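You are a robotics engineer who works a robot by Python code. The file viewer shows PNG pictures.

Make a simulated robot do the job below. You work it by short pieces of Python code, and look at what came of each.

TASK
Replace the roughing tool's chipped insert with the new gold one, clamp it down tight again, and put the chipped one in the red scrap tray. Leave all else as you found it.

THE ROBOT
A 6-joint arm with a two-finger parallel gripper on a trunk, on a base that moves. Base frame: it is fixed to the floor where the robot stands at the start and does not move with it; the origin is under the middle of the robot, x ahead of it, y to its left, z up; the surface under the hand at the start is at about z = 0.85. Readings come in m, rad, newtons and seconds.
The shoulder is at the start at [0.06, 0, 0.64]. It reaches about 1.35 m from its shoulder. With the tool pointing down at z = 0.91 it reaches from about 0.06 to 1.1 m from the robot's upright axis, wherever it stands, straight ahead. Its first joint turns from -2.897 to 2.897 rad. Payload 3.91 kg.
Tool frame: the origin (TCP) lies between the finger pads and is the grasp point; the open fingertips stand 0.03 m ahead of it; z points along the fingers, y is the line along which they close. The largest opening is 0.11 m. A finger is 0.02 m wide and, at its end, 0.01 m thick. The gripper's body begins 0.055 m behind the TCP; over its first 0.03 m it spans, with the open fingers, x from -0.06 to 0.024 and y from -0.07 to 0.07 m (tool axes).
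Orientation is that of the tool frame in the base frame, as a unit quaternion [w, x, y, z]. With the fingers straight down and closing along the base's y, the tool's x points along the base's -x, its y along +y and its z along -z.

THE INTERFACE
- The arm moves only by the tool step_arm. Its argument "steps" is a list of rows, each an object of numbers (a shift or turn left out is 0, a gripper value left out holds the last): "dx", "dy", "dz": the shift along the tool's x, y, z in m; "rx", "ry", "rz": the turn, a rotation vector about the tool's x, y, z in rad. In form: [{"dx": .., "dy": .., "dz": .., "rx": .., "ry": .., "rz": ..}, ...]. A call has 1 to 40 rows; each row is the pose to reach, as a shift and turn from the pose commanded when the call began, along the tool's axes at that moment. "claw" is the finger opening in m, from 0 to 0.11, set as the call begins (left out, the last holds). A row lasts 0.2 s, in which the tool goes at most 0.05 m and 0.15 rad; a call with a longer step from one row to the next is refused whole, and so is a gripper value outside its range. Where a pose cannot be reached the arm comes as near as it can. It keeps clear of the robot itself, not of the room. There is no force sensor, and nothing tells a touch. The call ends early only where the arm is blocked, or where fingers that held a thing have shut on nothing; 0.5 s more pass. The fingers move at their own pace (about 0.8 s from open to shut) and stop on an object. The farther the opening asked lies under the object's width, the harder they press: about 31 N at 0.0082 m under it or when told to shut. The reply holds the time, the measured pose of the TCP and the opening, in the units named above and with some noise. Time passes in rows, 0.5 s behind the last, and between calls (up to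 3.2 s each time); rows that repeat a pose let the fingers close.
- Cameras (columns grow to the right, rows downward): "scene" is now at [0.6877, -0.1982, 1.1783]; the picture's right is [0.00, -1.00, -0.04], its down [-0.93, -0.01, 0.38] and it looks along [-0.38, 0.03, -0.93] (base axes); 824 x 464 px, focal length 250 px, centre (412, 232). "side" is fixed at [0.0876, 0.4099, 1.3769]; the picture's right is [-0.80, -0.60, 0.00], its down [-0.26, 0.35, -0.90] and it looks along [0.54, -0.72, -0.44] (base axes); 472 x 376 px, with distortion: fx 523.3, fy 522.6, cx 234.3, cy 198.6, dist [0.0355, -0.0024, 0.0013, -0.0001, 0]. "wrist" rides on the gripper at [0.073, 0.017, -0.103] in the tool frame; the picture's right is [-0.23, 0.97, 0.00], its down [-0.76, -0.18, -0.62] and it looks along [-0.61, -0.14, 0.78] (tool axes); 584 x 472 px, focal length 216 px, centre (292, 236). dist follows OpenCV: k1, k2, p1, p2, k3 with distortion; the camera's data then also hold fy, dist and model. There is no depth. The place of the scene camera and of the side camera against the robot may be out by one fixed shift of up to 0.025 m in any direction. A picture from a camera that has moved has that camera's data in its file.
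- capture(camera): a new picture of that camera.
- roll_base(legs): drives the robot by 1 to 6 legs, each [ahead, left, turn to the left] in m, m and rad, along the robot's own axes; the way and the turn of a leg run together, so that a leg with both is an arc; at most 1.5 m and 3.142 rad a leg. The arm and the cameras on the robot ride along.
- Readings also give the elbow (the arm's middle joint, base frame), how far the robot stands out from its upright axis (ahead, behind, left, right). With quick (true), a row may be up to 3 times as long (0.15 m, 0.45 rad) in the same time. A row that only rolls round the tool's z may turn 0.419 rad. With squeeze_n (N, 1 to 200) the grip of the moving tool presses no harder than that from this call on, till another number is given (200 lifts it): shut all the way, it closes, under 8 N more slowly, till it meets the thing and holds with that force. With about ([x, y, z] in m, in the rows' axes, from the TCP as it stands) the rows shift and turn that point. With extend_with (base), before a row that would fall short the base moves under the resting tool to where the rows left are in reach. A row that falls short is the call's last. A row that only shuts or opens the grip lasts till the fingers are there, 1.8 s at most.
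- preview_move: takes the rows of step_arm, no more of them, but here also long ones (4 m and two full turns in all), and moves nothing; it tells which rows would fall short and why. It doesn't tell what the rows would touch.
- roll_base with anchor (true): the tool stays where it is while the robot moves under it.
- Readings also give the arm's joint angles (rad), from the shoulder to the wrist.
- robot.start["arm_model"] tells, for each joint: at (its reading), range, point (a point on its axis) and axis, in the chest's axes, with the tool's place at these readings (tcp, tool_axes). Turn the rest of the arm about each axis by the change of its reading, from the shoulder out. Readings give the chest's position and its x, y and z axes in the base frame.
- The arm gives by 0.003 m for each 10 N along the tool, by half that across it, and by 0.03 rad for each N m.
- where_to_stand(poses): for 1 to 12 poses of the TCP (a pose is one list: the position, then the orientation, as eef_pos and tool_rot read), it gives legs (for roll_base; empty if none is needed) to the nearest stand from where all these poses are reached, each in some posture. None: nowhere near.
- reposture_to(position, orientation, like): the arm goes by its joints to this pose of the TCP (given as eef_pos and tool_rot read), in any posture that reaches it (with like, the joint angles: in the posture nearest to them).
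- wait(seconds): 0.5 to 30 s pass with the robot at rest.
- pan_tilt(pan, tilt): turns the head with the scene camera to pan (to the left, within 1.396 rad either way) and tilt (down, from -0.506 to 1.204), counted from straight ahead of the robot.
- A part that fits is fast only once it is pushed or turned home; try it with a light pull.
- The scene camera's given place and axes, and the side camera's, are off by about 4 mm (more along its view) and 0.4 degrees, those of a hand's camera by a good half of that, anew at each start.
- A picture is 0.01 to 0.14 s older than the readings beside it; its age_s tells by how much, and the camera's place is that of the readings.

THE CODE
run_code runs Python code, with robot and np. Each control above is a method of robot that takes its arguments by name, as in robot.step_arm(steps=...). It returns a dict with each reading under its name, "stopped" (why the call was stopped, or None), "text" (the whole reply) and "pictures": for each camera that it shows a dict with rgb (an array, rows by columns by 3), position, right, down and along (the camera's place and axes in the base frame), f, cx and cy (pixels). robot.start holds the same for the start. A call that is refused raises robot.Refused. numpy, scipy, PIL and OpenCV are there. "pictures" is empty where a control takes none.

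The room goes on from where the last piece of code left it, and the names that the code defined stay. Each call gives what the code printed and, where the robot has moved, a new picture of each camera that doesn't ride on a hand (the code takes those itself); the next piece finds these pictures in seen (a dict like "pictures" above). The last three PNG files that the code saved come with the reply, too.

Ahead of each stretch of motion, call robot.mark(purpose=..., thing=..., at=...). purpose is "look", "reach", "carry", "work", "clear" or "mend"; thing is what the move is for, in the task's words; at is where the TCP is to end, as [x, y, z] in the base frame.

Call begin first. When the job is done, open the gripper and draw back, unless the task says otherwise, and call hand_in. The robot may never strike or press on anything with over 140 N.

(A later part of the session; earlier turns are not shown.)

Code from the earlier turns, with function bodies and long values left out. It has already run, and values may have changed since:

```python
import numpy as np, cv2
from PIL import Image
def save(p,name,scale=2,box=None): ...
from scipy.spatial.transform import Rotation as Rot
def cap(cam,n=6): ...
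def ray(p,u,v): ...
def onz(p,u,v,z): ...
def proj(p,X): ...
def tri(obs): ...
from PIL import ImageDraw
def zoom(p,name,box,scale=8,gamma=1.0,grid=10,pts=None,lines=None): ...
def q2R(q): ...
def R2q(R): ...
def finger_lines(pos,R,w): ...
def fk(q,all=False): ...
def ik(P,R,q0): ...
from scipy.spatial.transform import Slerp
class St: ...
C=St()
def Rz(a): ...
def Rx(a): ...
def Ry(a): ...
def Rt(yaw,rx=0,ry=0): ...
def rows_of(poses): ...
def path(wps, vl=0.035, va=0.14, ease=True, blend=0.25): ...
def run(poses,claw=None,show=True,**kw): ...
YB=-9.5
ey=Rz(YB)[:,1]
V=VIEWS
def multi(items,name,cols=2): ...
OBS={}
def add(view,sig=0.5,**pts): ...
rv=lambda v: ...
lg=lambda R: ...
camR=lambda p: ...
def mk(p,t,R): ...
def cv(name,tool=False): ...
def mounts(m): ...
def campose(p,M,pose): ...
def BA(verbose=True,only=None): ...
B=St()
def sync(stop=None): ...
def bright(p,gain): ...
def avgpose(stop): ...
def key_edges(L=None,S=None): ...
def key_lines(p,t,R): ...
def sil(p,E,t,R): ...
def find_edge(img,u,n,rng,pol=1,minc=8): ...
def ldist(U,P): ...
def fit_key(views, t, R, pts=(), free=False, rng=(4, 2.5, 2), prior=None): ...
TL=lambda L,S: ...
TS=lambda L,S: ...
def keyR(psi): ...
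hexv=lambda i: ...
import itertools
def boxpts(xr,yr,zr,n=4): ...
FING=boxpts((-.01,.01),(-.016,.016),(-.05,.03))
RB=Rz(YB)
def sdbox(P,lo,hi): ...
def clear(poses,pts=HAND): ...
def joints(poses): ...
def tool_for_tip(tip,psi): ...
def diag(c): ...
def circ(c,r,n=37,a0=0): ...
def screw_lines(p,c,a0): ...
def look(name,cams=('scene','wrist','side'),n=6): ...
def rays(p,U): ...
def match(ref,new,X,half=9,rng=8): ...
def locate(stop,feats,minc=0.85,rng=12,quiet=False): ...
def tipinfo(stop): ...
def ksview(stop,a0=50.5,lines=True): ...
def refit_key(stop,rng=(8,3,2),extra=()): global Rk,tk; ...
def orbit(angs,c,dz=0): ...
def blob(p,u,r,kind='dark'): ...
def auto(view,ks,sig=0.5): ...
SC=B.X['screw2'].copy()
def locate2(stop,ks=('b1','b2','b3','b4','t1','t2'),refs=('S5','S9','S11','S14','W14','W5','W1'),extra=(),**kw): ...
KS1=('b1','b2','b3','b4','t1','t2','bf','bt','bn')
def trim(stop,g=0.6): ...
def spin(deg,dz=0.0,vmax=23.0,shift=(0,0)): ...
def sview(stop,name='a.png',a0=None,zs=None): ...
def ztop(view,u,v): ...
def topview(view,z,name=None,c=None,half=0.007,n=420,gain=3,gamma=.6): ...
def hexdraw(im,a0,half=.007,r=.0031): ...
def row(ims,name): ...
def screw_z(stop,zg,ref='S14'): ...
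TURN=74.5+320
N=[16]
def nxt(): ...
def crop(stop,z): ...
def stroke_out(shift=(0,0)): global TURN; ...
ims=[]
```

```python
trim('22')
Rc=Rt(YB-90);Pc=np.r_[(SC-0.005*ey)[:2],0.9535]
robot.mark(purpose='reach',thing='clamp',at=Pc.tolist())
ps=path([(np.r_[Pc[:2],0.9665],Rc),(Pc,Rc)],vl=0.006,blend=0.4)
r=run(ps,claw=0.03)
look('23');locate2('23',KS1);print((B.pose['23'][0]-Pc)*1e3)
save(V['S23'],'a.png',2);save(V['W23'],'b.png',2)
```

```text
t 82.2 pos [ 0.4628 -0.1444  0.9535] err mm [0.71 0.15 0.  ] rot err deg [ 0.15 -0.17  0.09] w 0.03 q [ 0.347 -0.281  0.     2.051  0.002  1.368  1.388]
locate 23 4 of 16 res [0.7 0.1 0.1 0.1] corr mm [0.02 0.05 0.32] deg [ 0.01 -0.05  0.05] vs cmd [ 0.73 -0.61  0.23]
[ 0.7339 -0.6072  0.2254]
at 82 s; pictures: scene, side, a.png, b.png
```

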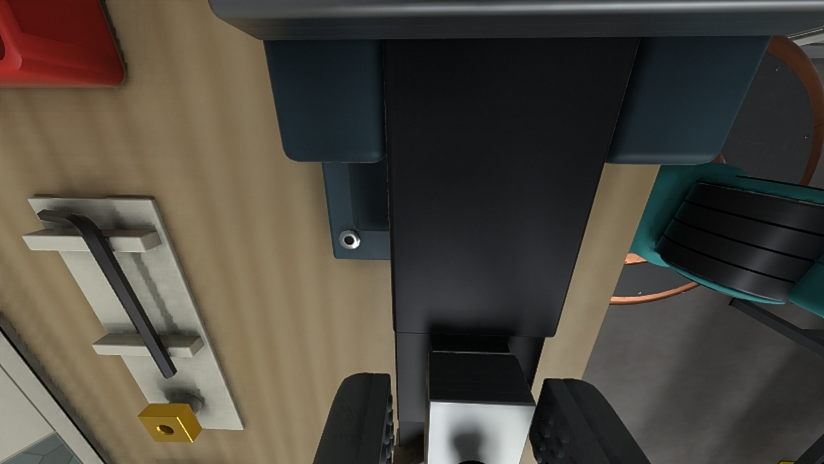

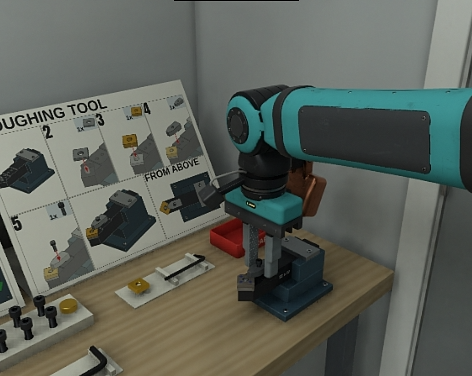

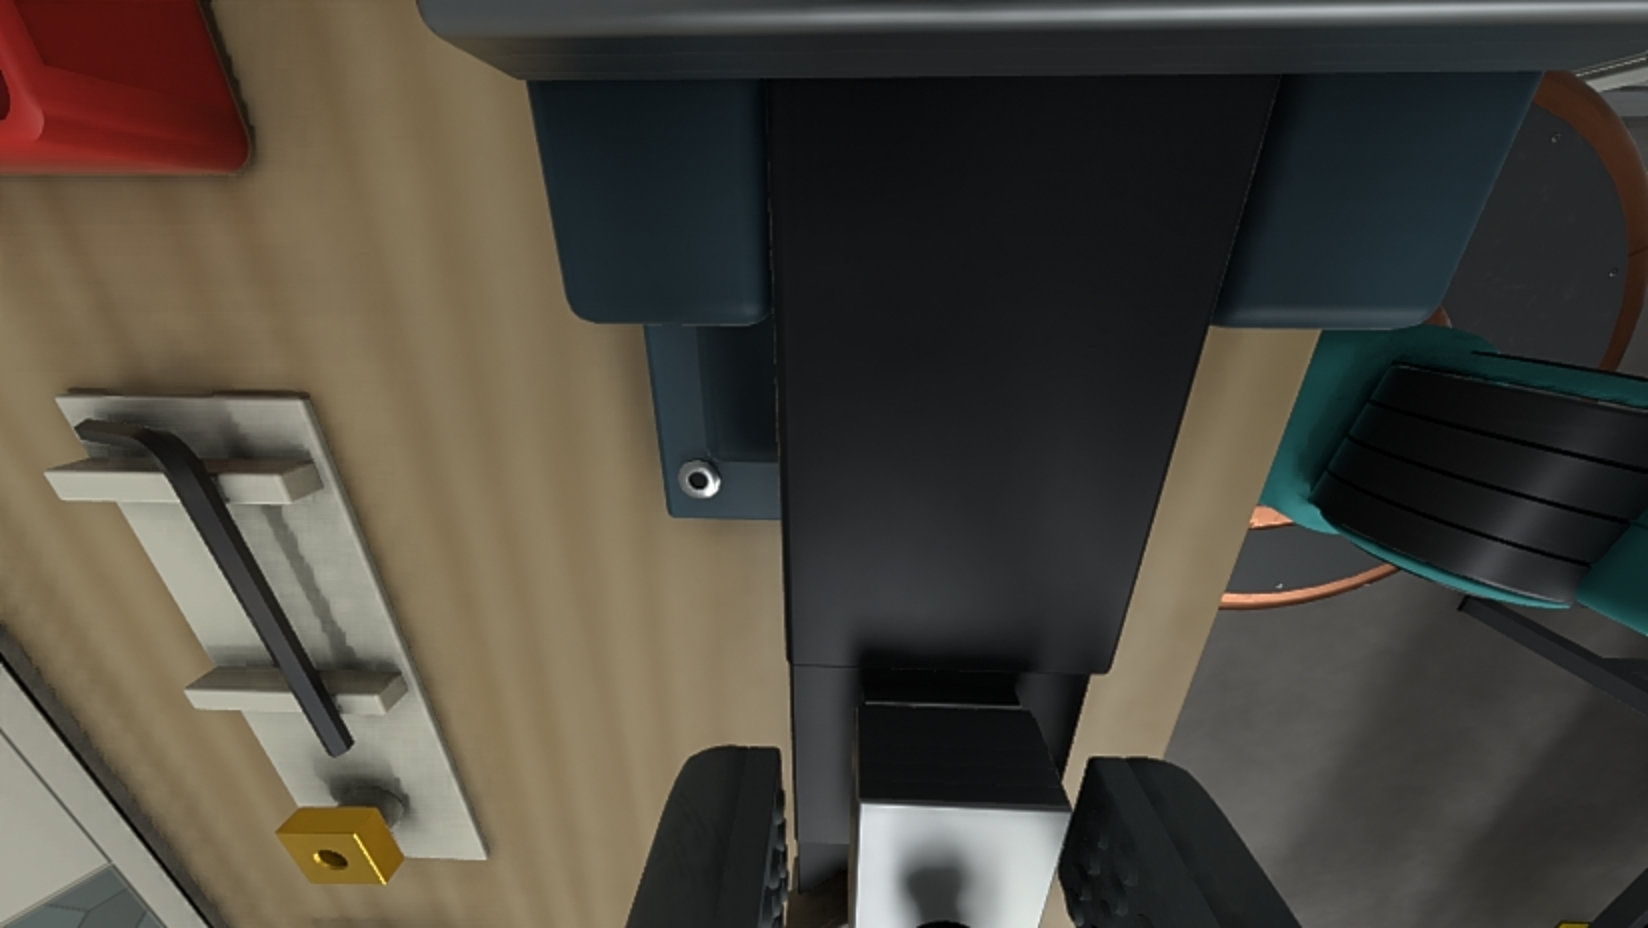

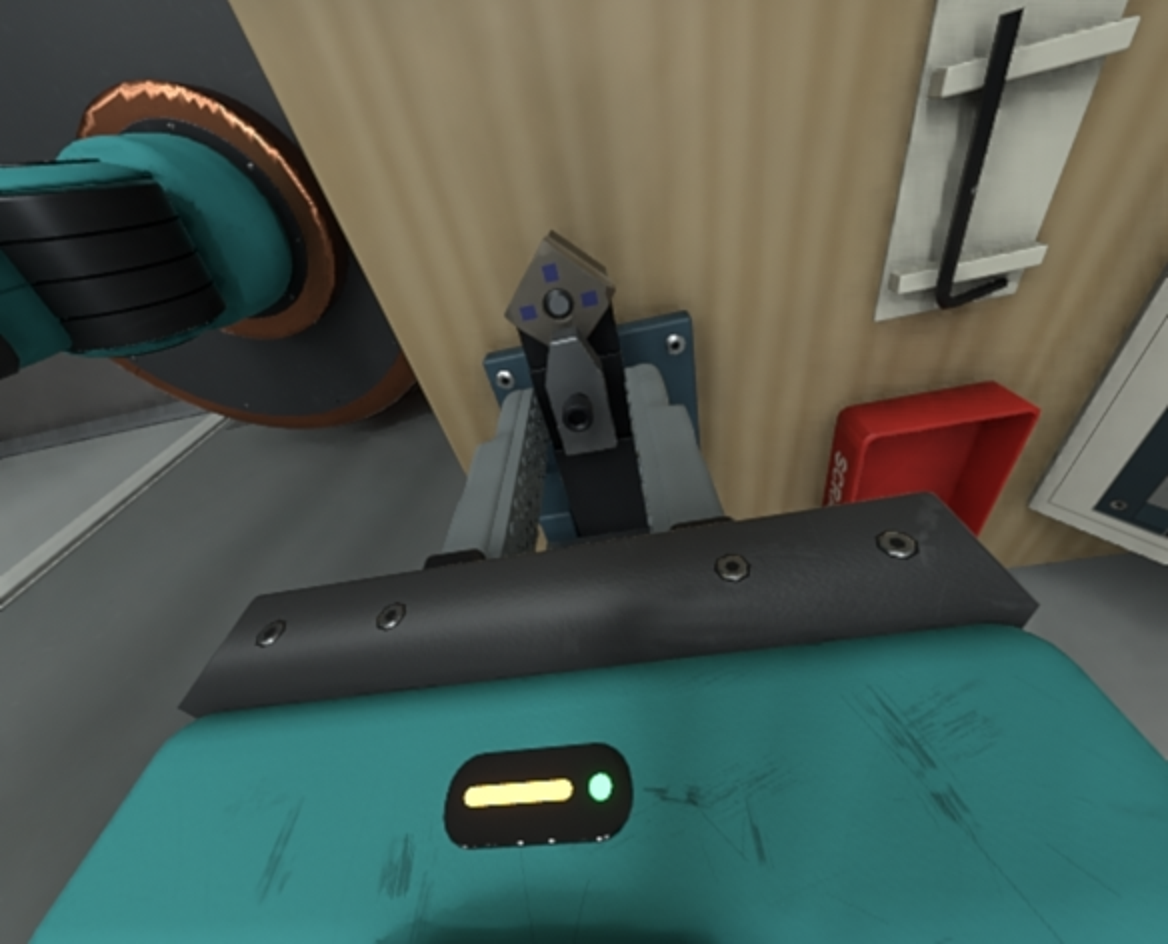

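```python
trim('23')
r=run([(Pc,Rc)],claw=0.0)
look('24')
robot.mark(purpose='carry',thing='clamp with its screw',at=(Pc+[0,0,.016]).tolist())
r=run([(Pc+[0,0,z],Rc) for z in(.001,.003,.006,.009,.012)])
look('25')
save(bright(V['S25'],1.8),'a.png',3,(300,230,650,464));save(bright(V['W25'],1.3),'b.png',5,(200,90,380,270));zoom(V['D25'],'c.png',(220,220,310,310),10,.6)
```

```text
t 82.7 pos [ 0.4625 -0.1458  0.9532] err mm [ 0.41 -1.25 -0.3 ] rot err deg [ 0.07 -0.09  0.09] w 0.0173 q [ 0.347 -0.281  0.     2.051  0.002  1.37   1.386]
t 84.1 pos [ 0.4614 -0.144   0.9646] err mm [-0.69  0.55 -0.9 ] rot err deg [ 0.07 -0.09  0.09] w 0.0173 q [ 0.346 -0.284  0.     2.033  0.002  1.393  1.389]
at 84 s; pictures: scene, side, a.png, b.png, c.png
```

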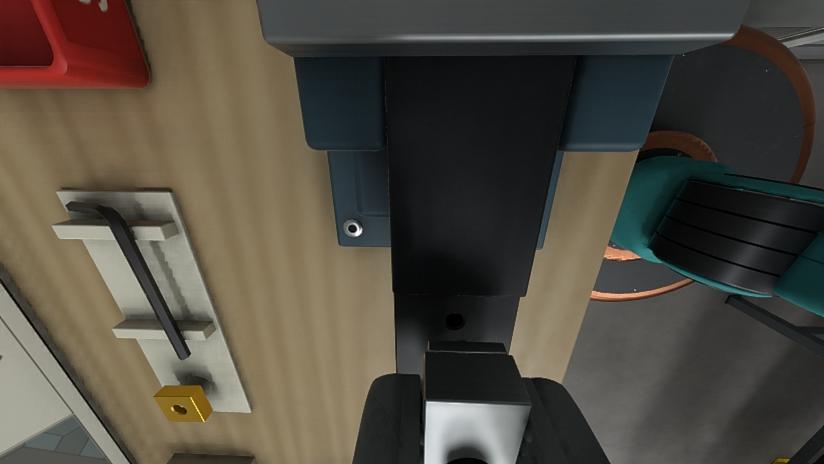

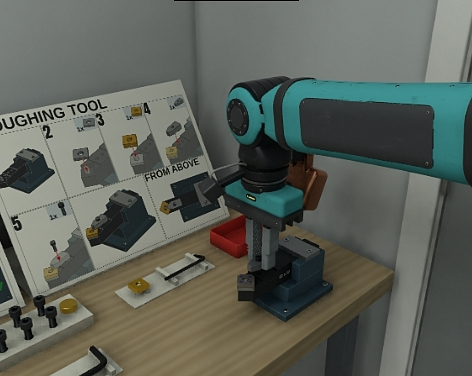

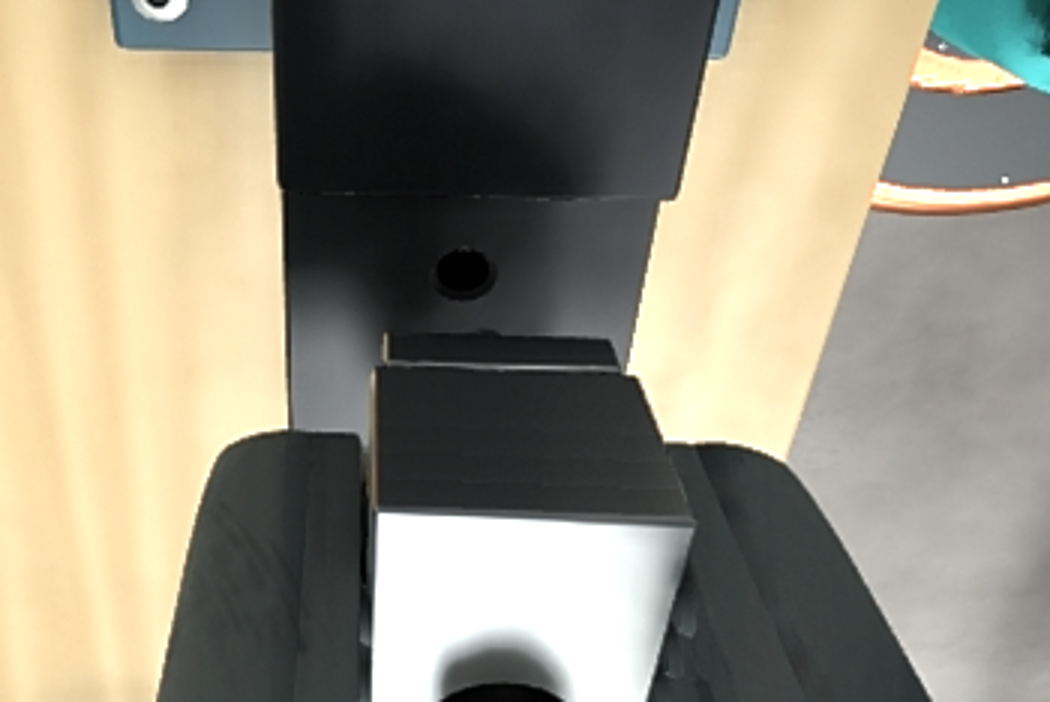

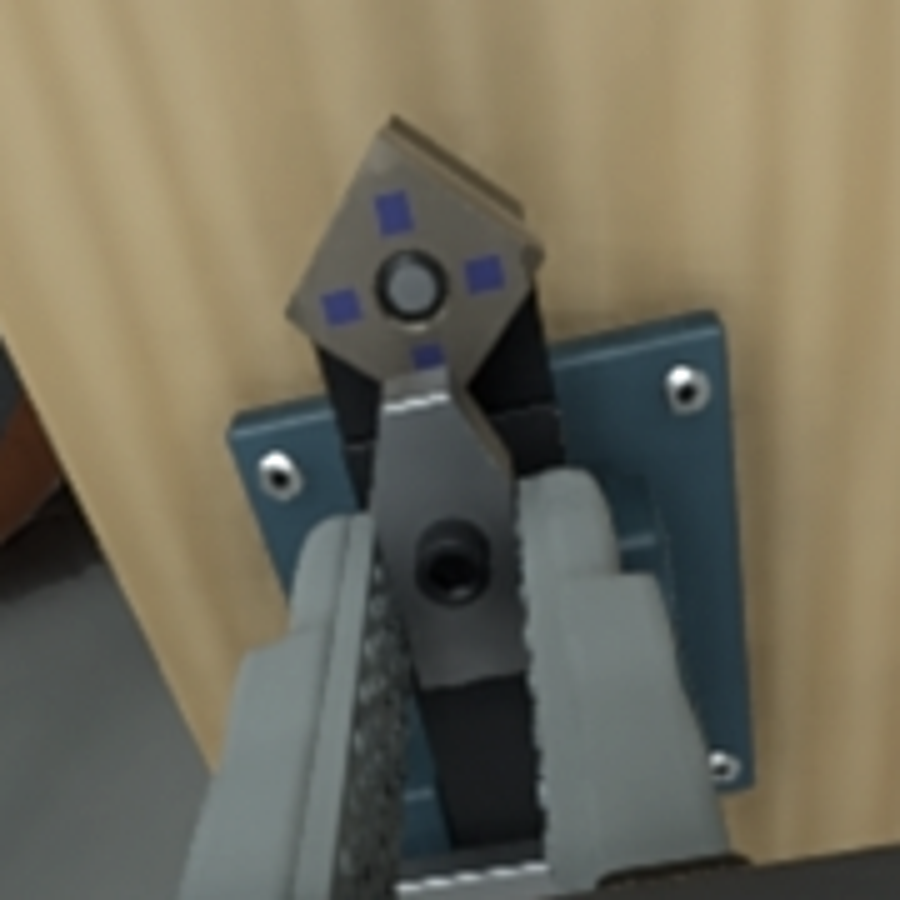

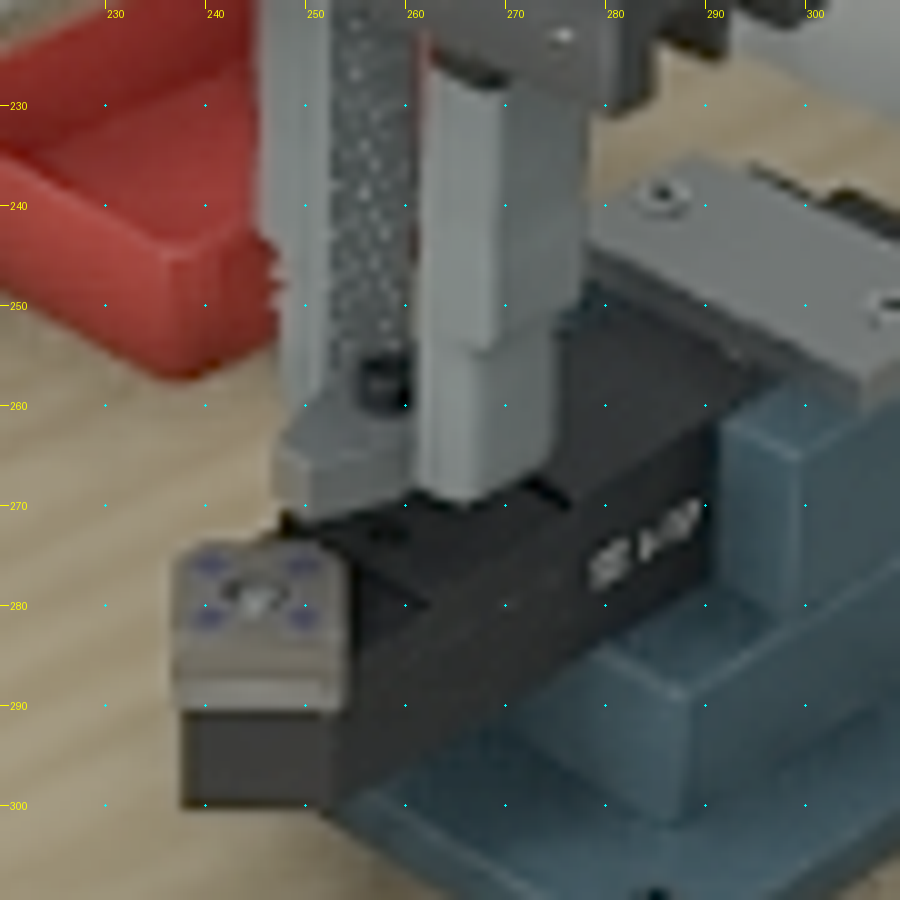

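```python
O=np.r_[SC[:2],0]
def H(X):return np.round((np.array(X)-O)@RB*1e3,1)
def Wp(x,y,z):return O+RB@np.array([x,y,z])*1e-3
def onx(view,u,v,x,ax=0):
    o,d=ray(cv(view),u,v);n=RB[:,ax];return H(o+d*(x*1e-3-(o-O)@n)/(d@n))
FP=[('S1',B.X[k]) for k in['gold','A','B','C','D']]+[('W1',B.X[k]) for k in['C','r2a','r2b','r2c','r2d','r1c','r1d']]
for k in['23','24','25']:
    auto('S'+k,['b1']);auto('W'+k,['b1','b3','bf','bt','bn'])
    for kk in ['gold','B','C','D']:
        m=match(cv('S1'),cv('S'+k),B.X[kk],half=5,rng=4)
        if m and m[1]>.8:OBS[('S'+k,kk)]=(*m[0],.7)
add('S23',crf=(429.7,401.5,1),crn=(535,404.5,1))
BA(only=['screw2','pin','crf','crn'])
print('heel',onx('S14',338,308,-8),onx('S14',379,313,-8),'clamp bottom',onx('S14',335.5,313,-9),onx('S14',437,325,-9))
print('bed',onx('S14',437,297,-16),'wing',onx('S14',441,291,-16),onx('S14',497,299,-16),'shank',onx('S14',318,288.5,-16),'seat',onx('S14',438,279,-16))
print('hole',onx('S25',454.7,320.5,0),'pin edge',onx('S25',462.5,339.6,0),'heel edge',onx('S25',428,340.7,-20,1),onx('S25',503.7,343,-20,1))
print([ (k,H(B.X[k])) for k in['crf','crn','cnf','cnn','csf','pin','bf','bt','bn','gold']])
zoom(bright(V['S25'],3),'a.png',(385,285,545,375),8,.6)
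zoom(bright(V['S16'],2),'b.png',(370,225,560,385),6,.7)
```

```text
S23 b1 [348.5 240. ] [-1.1  0.5]
W23 b1 [337.2 172.4] [0.4 0.1]
W23 b3 [252.2 190.1] [0.1 0.2]
W23 bf [294.3 149. ] [0.4 0. ]
W23 bt [274.8 136. ] [ 0.3 -0.1]
W23 bn [263.7 155.9] [0.2 0.1]
S24 b1 [345.8 240.1] [-2.1 -0.7]
W24 b1 [338.5 172.2] [1.  0.2]
W24 b3 [253.4 189.8] [0.8 0.2]
W24 bf [296.1 148.6] [1.5 0.2]
W24 bt [276.6 135.7] [1.5 0.2]
W24 bn [265.4 155.6] [1.4 0.2]
S25 b1 [351.8 228.3] [-0.1 -0.1]
W25 b1 [336.8 168.3] [-0. -0.]
W25 b3 [255.5 185.5] [-0.   0.1]
W25 bf [296.4 144.4] [ 0.2 -0.2]
W25 bt [278.3 132.3] [ 0.1 -0.1]
W25 bn [267.9 151. ] [ 0.1 -0.1]
S0 rms 0.24 []
D0 rms 0.25 []
W0 rms 0.28 []
S1 rms 0.25 []
W1 rms 0.26 [('crf', [-1.1, 0.4])]
S2 rms 0.37 [('r1c', [-0.0, 1.1]), ('kshort', [-1.0, 0.3])]
W2 rms 0.33 [('cnf', [-1.0, 0.3]), ('csf', [-1.1, -0.7])]
S3 rms 0.75 [('r1c', [-0.1, -2.3])]
S4 rms 0.45 [('r1c', [0.4, -1.1])]
W4 rms 0.21 []
S5 rms 0.58 [('csf', [2.4, -0.2]), ('crf', [-0.1, 1.0])]
W5 rms 0.21 []
S14 rms 0.14 []
W14 rms 0.27 []
S11 rms 0.13 []
S10 rms 0.37 []
S9 rms 0.46 []
S23 rms 0.28 []
W23 rms 0.08 []
S24 rms 0.16 []
W24 rms 0.06 []
S25 rms 0.17 []
W25 rms 0.06 []
finger [('S0', [-2.4, 0.6]), ('S0', [2.0, -0.5]), ('S1', [-0.7, -0.1]), ('S1', [0.4, -0.4]), ('W0', [-0.4, -0.3]), ('W0', [0.5, 0.5]), ('W0', [0.1, -0.4]), ('W1', [-0.2, -0.3]), ('W1', [0.1, 0.0]), ('S2', [0.3, -0.5]), ('S2', [-0.6, -0.6]), ('W2', [0.3, -0.7]), ('W2', [-0.2, -0.2]), ('S4', [2.8, 0.1]), ('S5', [-0.7, -0.8]), ('S14', [-0.6, -0.4]), ('S14', [-0.1, -0.3])]
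mounts [[ 0.0004 -0.0011  0.0001 -0.0008 -0.0004  0.0031]
 [ 0.0001 -0.001   0.0013 -0.0021  0.0069 -0.0043]
 [ 0.0016 -0.002  -0.0012 -0.0054  0.0001  0.0022]] [ 0.0082  0.0063 -0.0061]
stop 0 [ 0.0002 -0.0003  0.0002 -0.0008  0.0001 -0.    ] vs cmd [ 0.0005 -0.0006  0.0001] [-0.0017  0.0004  0.    ]
stop 1 [ 0.0002  0.0003 -0.0002  0.0004  0.0002 -0.    ] vs cmd [-0.0007 -0.0016  0.0012] [-0.0038  0.0008 -0.0016]
stop 10 [-0.0001 -0.0001  0.     -0.0004  0.0007 -0.    ] vs cmd [-0.0005  0.0006  0.0002] [0.005  0.0059 0.0012]
stop 11 [-0.0003 -0.0001  0.0002 -0.0002  0.0001  0.0004] vs cmd [ 0.0011 -0.0011 -0.0004] [-0.0112  0.0012 -0.0009]
stop 14 [ 0.0003 -0.     -0.0001  0.0003 -0.0003 -0.0003] vs cmd [-0.0011  0.0003 -0.0006] [-0.0026 -0.0032  0.0006]
stop 2 [ 0.0002  0.0001 -0.0003 -0.0004  0.0001  0.0003] vs cmd [0.0019 0.0012 0.    ] [ 0.0043 -0.0013  0.0002]
stop 23 [-0.     -0.0001 -0.0003 -0.      0.0001 -0.0002] vs cmd [ 0.0007 -0.0008 -0.0004] [ 0.0013 -0.0033  0.0016]
stop 24 [-0.0006  0.0003 -0.     -0.0001  0.0002 -0.0007] vs cmd [-0.0003 -0.0006 -0.0004] [ 0.0015 -0.002   0.0011]
stop 25 [ 0.     -0.0001  0.0001 -0.0005 -0.0004 -0.0005] vs cmd [-0.0005  0.0004 -0.0008] [ 0.0014 -0.0019  0.0008]
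stop 3 [ 0.0002 -0.0001  0.0001  0.0001 -0.0001  0.0004] vs cmd [-0.0009  0.0005 -0.    ] [-0.0036 -0.0036  0.    ]
stop 4 [ 0.0001 -0.     -0.0001  0.0002  0.0001  0.0009] vs cmd [-0.0011  0.0003 -0.0006] [-0.0034 -0.0029  0.0005]
stop 5 [-0.      0.0002  0.0001  0.0003 -0.0007 -0.0003] vs cmd [-0.0003 -0.0003  0.0002] [-0.0023  0.002   0.0005]
stop 9 [-0.0002 -0.0001  0.0002  0.0003  0.0002  0.0004] vs cmd [ 0.0005 -0.0005 -0.    ] [ 0.0054 -0.0028  0.0029]
pin [ 0.4676 -0.1121  0.9206]
crf [ 0.4682 -0.1607  0.9315]
crn [ 0.451  -0.1579  0.9315]
screw2 [ 0.463  -0.1397  0.9374]
heel [ -8.  -19.9 918.9] [ -8.   -8.2 918.8] clamp bottom [ -9.  -19.6 922.1] [ -9.    8.1 921.7]
bed [-16.    7.1 918.8] wing [-16.    8.4 915.8] [-16.   24.4 916.2] shank [-16.  -24.3 921.7] seat [-16.    7.9 909.8]
hole [ -0.  -15.7 920.1] pin edge [  0.  -20.3 930.8] heel edge [  7.2 -20.  931.1] [ -8.4 -20.  931.2]
[('crf', array([  8.7, -19.9, 931.5])), ('crn', array([ -8.7, -20. , 931.5])), ('cnf', array([  4.3,  20.6, 931.4])), ('cnn', array([ -3.9,  20.9, 931.4])), ('csf', array([  9.1,   8.1, 931.4])), ('pin', array([  0.1,  28. , 920.6])), ('bf', array([  9.6,  27.9, 921.6])), ('bt', array([  0.2,  37.4, 921.6])), ('bn', array([ -9.4,  28. , 921.6])), ('gold', array([165.3, 108.4, 868.6]))]
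at 84 s; pictures: a.png, b.png
```

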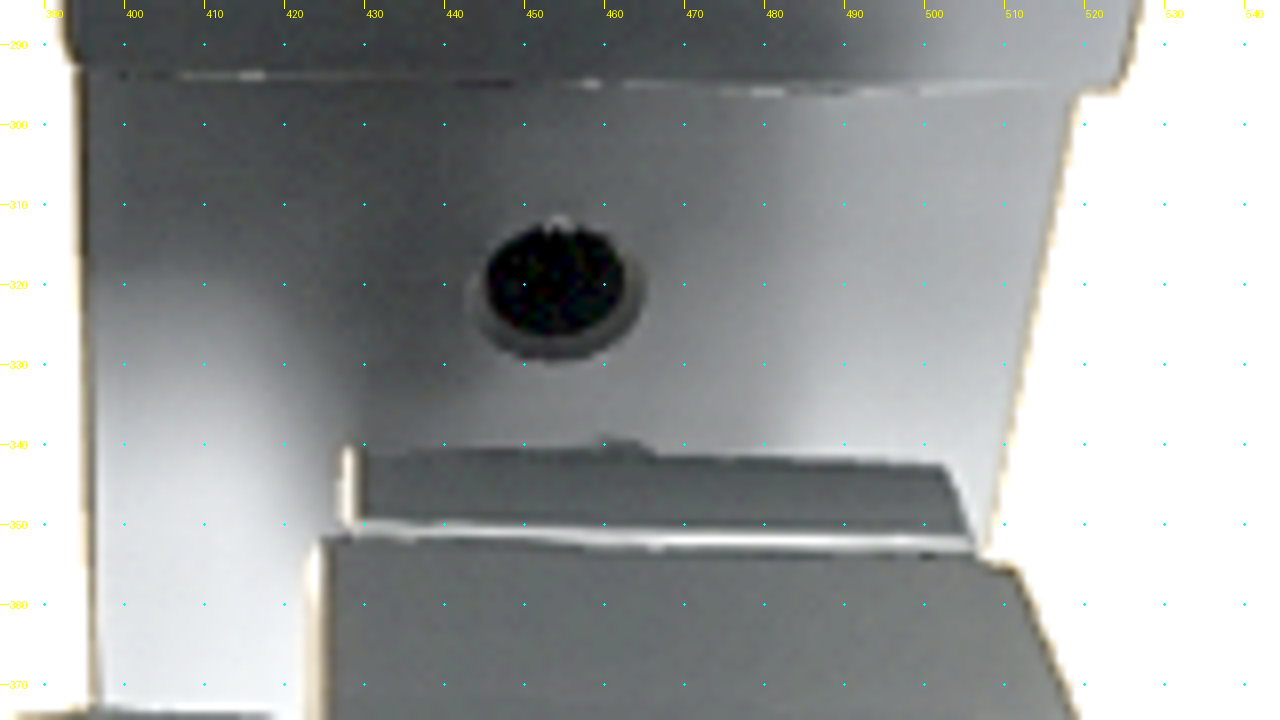

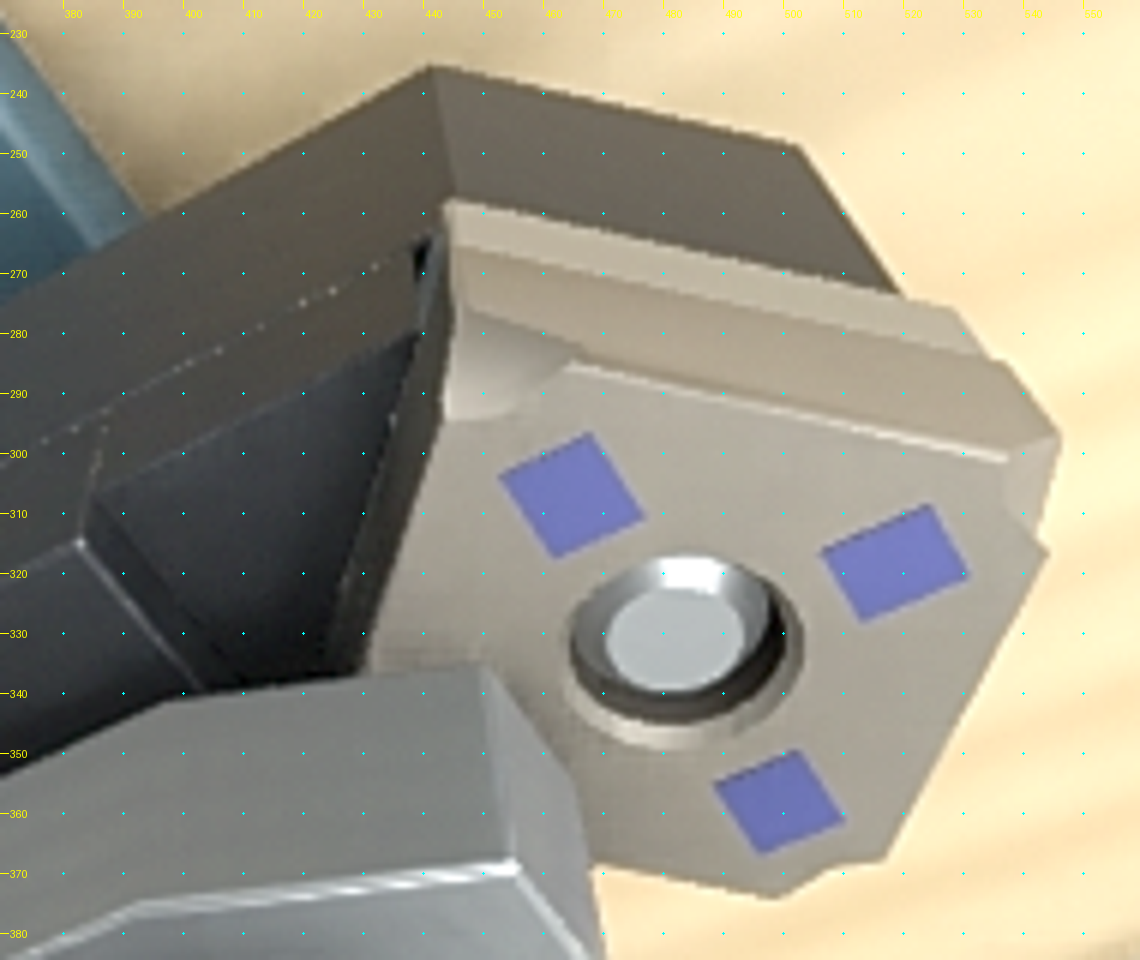

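```python
# clamp frame: origin on the screw axis at the clamp's top, axes of the bench
P24,R24=B.pose['24'];CL0=Wp(0,0,931.6)
tc=R24.T@(CL0-P24);Rcl=R24.T@RB;print(tc)
def tool_for_clamp(P,R): Rr=R@Rcl.T;return P-Rr@tc,Rr
Rrest=RB@Rx(-13.3);Prest=Wp(50,85,0)
low=min((Rrest@np.array(v)*1e-3)[2] for v in[(0,-12.7,-18),(0,21,-10)]);Prest[2]=0.8503-low
print([(Prest+Rrest@np.array(v)*1e-3)[2] for v in[(0,-12.7,-18),(0,21,-10)]])
Pe,Re=tool_for_clamp(Prest,Rrest)
trim('25')
sl=Slerp([0,1],Rot.from_matrix([C.R,Re]))
ps=path([(C.P+[0.002,0.002,0.018],C.R),(np.r_[Pe[:2],0.965],sl(.8).as_matrix()),(Pe+[0,0,0.02],Re)],blend=.5,vl=.03)+[(Pe+[0,0,z],Re) for z in(.009,.003,0)]
print(len(ps),clear(ps),clear(ps,np.vstack([FING*[1,1.3,1],[[-.009,0,.04],[.005,0,.04]]])))
robot.mark(purpose='carry',thing='clamp with its screw',at=Pe.tolist())
r=run(ps)
look('26');print(V['S26']['tcp']-Pe)
save(V['S26'],'a.png',2);save(bright(V['W26'],1.3),'b.png',5,(200,90,380,270));zoom(V['D26'],'c.png',(150,260,240,350),10,.6)
```

```text
[0.0056 0.0002 0.0216]
[np.float64(0.8503), np.float64(0.8503327548389775)]
10 [70 73 70 66 51 24 10 -1 -4 -5] [ 1  0  5  9 23 24 16  5 -1 -4]
t 86.4 pos [ 0.5257 -0.0634  0.8868] err mm [-0.23  1.08 -0.36] rot err deg [ 0.37  0.58 -0.12] w 0.0173 q [ 0.04  -0.175  0.     2.094 -0.234  1.264  1.773]
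[-0.0002  0.0009 -0.0004]
at 86 s; pictures: scene, side, a.png, b.png, c.png
```

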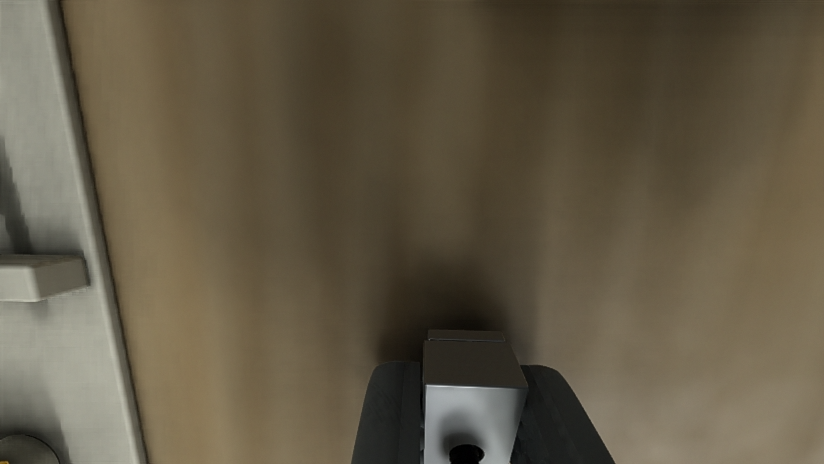

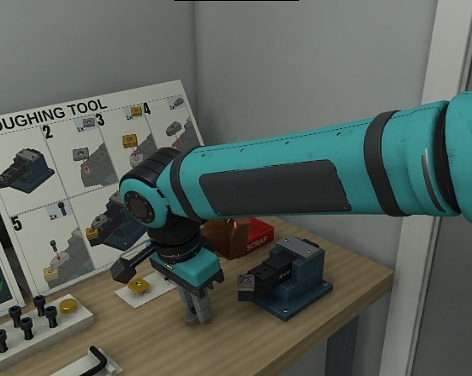

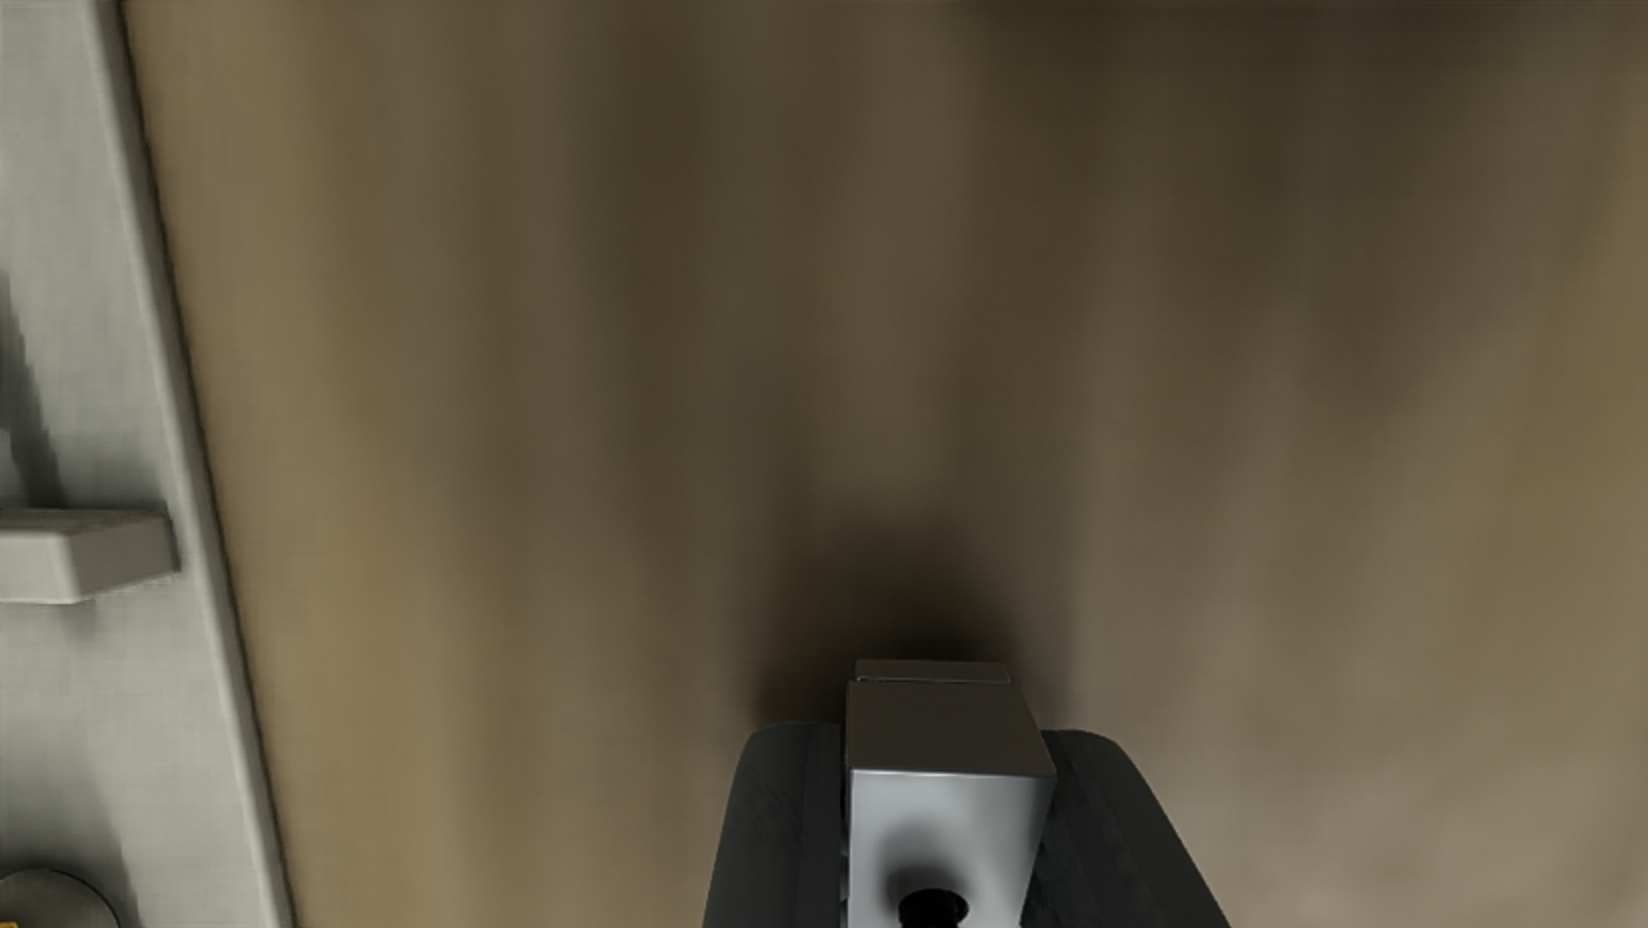

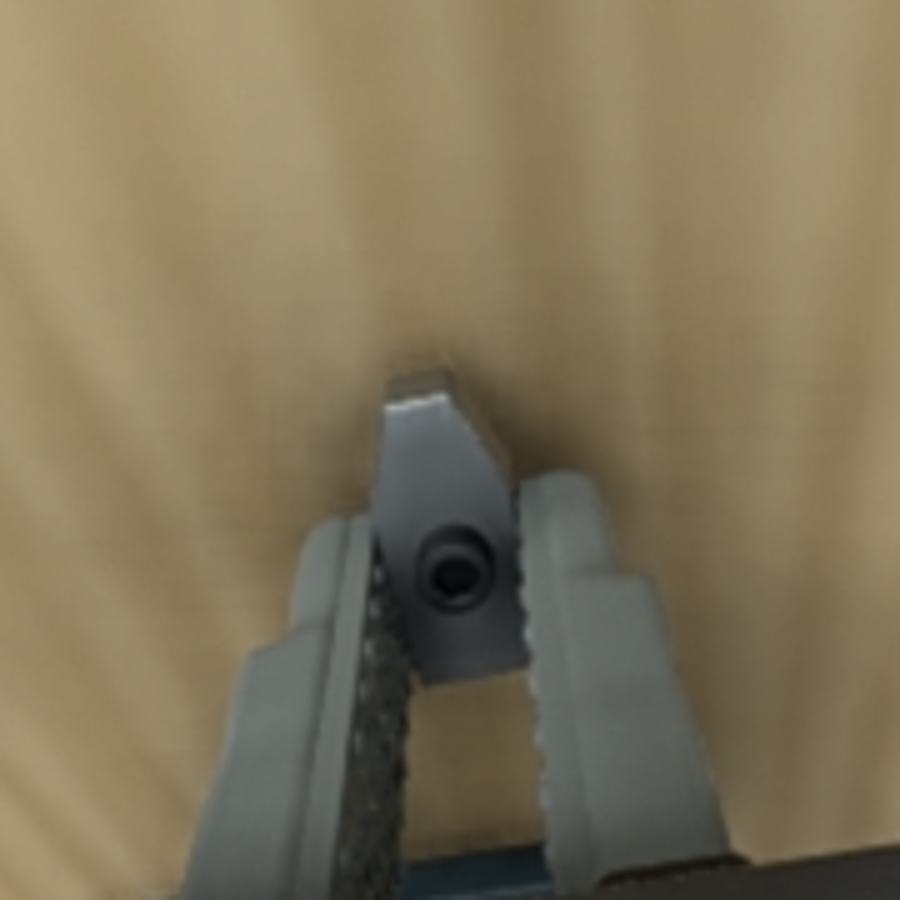

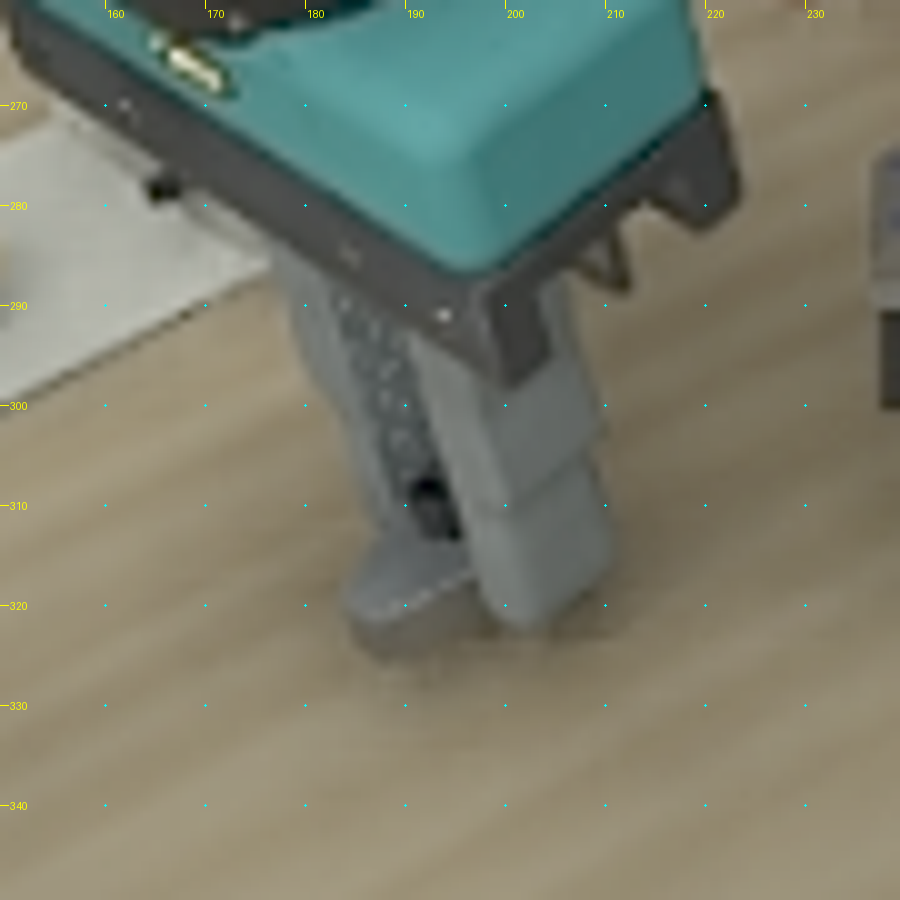

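```python
CLAMP_POSE=(C.P.copy(),C.R.copy())
robot.mark(purpose='clear',thing='clamp with its screw',at=C.P.tolist())
r=run([(C.P,C.R)],claw=0.0298)
look('27')
def box_lines(p,P,R,c,Rb,h):
    v=np.array(list(itertools.product(*[(-a,a) for a in h])));X=(v@Rb.T+c)@R.T+P
    return [proj(p,X[[i,j]]) for i in range(8) for j in range(i) if (v[i]!=v[j]).sum()==1]
hc=np.array([-0.086,0,-0.072]);hR=Ry(22);hh=(0.02,0.03,0.035)
its=[]
for k in['0','10','11','14','16','25']:
    p=cv('D'+k);P_,R_=B.pose[k];u=proj(p,P_+R_@hc)[0].astype(int)
    its.append((p,(u[0]-60,max(0,u[1]-55),u[0]+60,max(0,u[1]-55)+110),4,dict(grid=0,gamma=.7,lines=box_lines(p,P_,R_,hc,hR,hh))))
multi(its,'a.png',3)
print('tray rim',[H(tri([(cv('S0'),*a),(cv('W0'),*b)])[0]) for a,b in[((468,169),(269,146)),((554,186),(211,149.5)),((533,246),(198,96)),((454,233),(263,91))]])
print('board foot',H(onz(cv('S0'),562,141,.8505)),H(onz(cv('S0'),190,68,.8505)),'board top',H(tri([(cv('D1'),180,79),(cv('S11'),669,201),(cv('S10'),732,108)])[0]))
print('table right',H(onz(cv('S0'),523,356,0.85)),H(onz(cv('S0'),651,80,0.85)))
```

```text
t 87.0 pos [ 0.5256 -0.0634  0.8867] err mm [-0.33  1.08 -0.46] rot err deg [ 0.37  0.58 -0.12] w 0.0295 q [ 0.04  -0.175  0.     2.094 -0.234  1.264  1.773]
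tray rim [array([205. , -76.2, 873. ]), array([ 203.4, -177.2,  878.9]), array([ 125.7, -176.4,  880.2]), array([124.4, -76.4, 876.4])]
board foot [ 252.8 -182.1  850.5] [259.1 253.9 850.5] board top [ 397.2 -180.  1116.4]
table right [ -87.5 -250.4  850. ] [ 327.5 -252.   850. ]
at 87 s; pictures: scene, side, a.png
```

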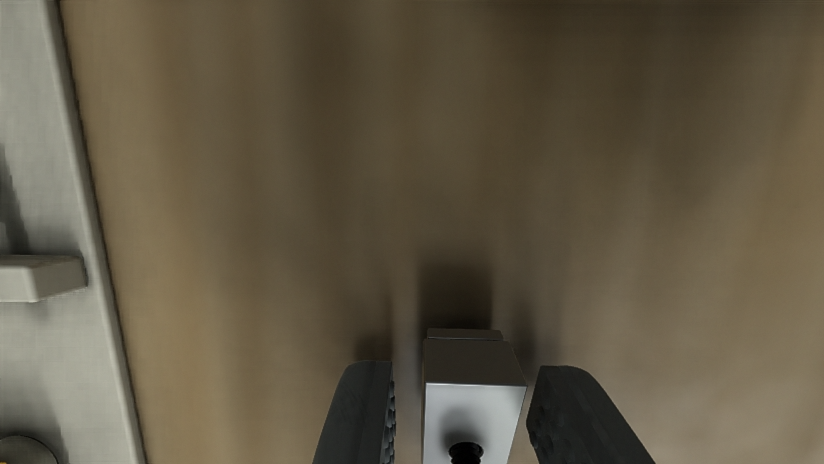

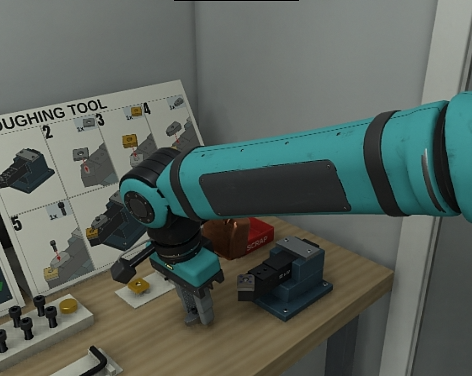

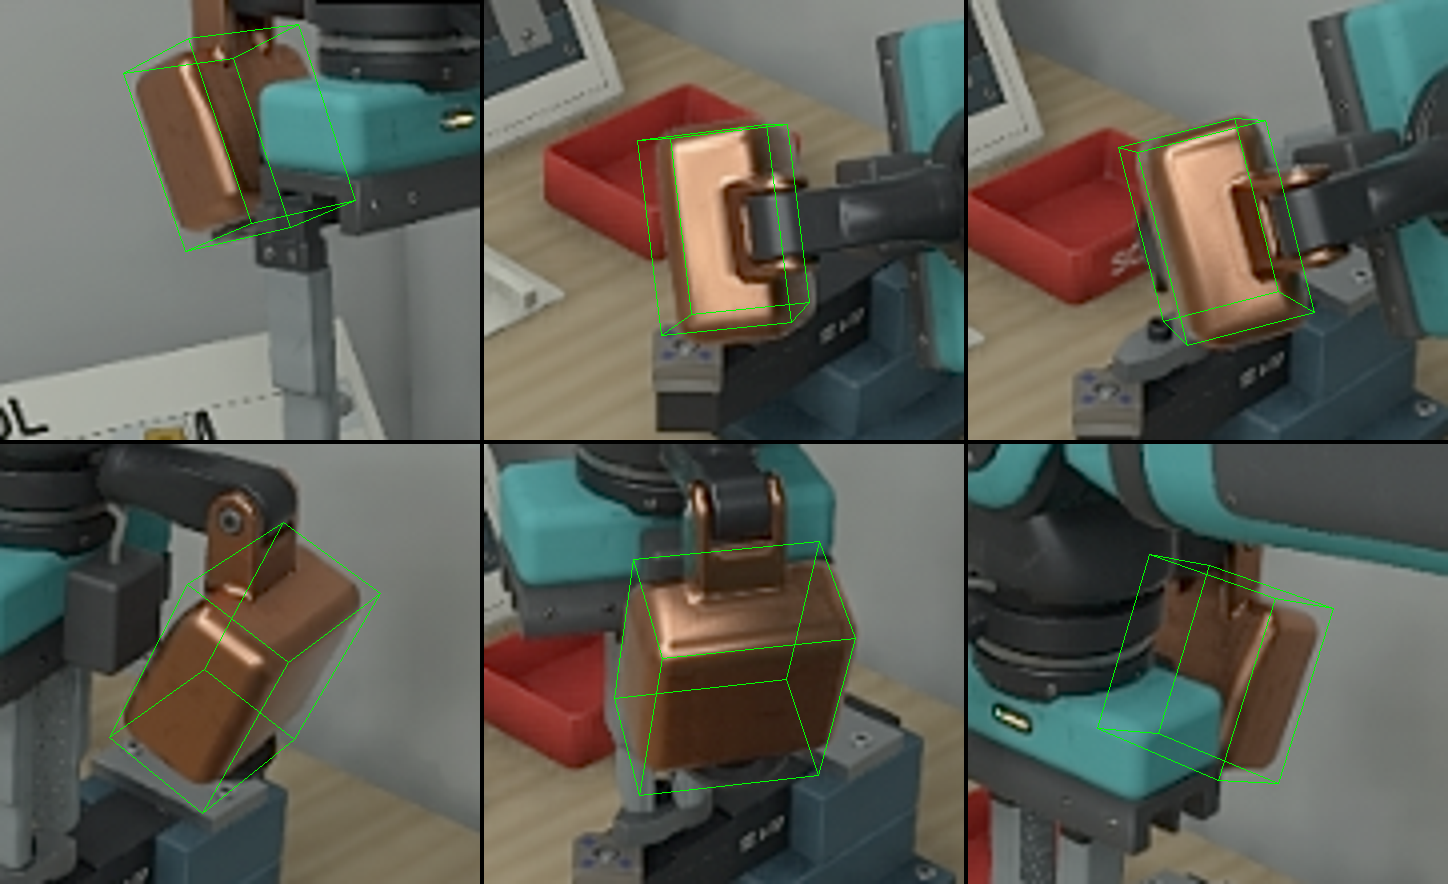

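```python
HAND=np.vstack([boxpts((-.026,.026),(-.072,.072),(-.115,-.053),6),boxpts((-.02,.02),(-.032,.032),(-.035,.035),5)@hR.T+hc,boxpts((.06,.11),(0,.04),(-.14,-.09)),boxpts((-.06,-.025),(-.05,.05),(-.115,-.07))])
def clear(poses,pts=None,top=0.938):
    pts=HAND if pts is None else pts;out=[]
    for P,R in poses:
        X=(pts@R.T+P-O)@RB
        d=[X[:,2].min()-0.851,sdbox(X,(-.017,-.07,.87),(.017,.047,.922)).min(),sdbox(X,(-.009,-.02,.87),(.009,.021,top)).min(),sdbox(X,(-.032,-.125,.85),(.032,-.04,.922)).min(),sdbox(X,(-.032,-.105,.85),(.032,-.072,.933)).min(),
           ((0.25+0.54*(X[:,2]-.85))-X[:,0]).min()*.88,sdbox(X,(.124,-.177,.85),(.205,-.076,.88)).min(),sdbox(X,(-.08,.2,.85),(.25,.39,.92)).min(),(X[:,1]+.25).min()]
        out.append(min(d))
    return np.round(np.array(out)*1e3).astype(int)
def fing(w):return np.vstack([boxpts((-.01,.01),(sg*w/2,sg*(w/2+.011)),(-.05,.03)) for sg in(1,-1)])
Ri=Rt(YB-45);PIN=Wp(0,28,921.6)
Pi=PIN+Ri[:,0]*0.0095+[0,0,0.03-0.0048]
sl=Slerp([0,1],Rot.from_matrix([C.R,Ri]))
ps=path([(C.P-C.R[:,2]*0.035,C.R),(np.r_[C.P[:2]+[-0.008,0],0.975],sl(.5).as_matrix()),(Pi+[0,0,0.025],Ri),(Pi+[0,0,0.008],Ri)],blend=.5)
print(clear(ps,top=.92),clear(ps,fing(.03),top=.92))
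assert clear(ps,fing(.03),top=.92).min()>1
robot.mark(purpose='reach',thing='chipped insert',at=Pi.tolist())
r=run(ps)
look('28');locate2('28',KS1,refs=('S5','S9','S11','S14','W14','W5','W1','W25','S25','S1'));print((B.pose['28'][0]-Pi)*1e3)
zoom(bright(V['S28'],1.5),'a.png',(300,230,650,464),4,.7,grid=20);zoom(bright(V['W28'],1.3),'b.png',(200,110,380,270),5,.7)
```

```text
[33 57 73 86 93 91 82 71 57] [20 27 23 19 20 22 21 17  3]
t 89.4 pos [ 0.4623 -0.1027  0.9539] err mm [ 0.28  1.57 -0.9 ] rot err deg [ 0.16  0.31 -0.17] w 0.0295 q [ 0.255 -0.298  0.     2.063  0.003  1.382  0.7  ]
locate 28 7 of 16 res [0.4 0.1 0.1 0.2 0.5 0.5 0.4] corr mm [ 0.37 -0.55  0.29] deg [ 0.    0.02 -0.04] vs cmd [ 1.21  0.28 -0.41]
[1.2115 0.2844 7.5876]
at 89 s; pictures: scene, side, a.png, b.png
```

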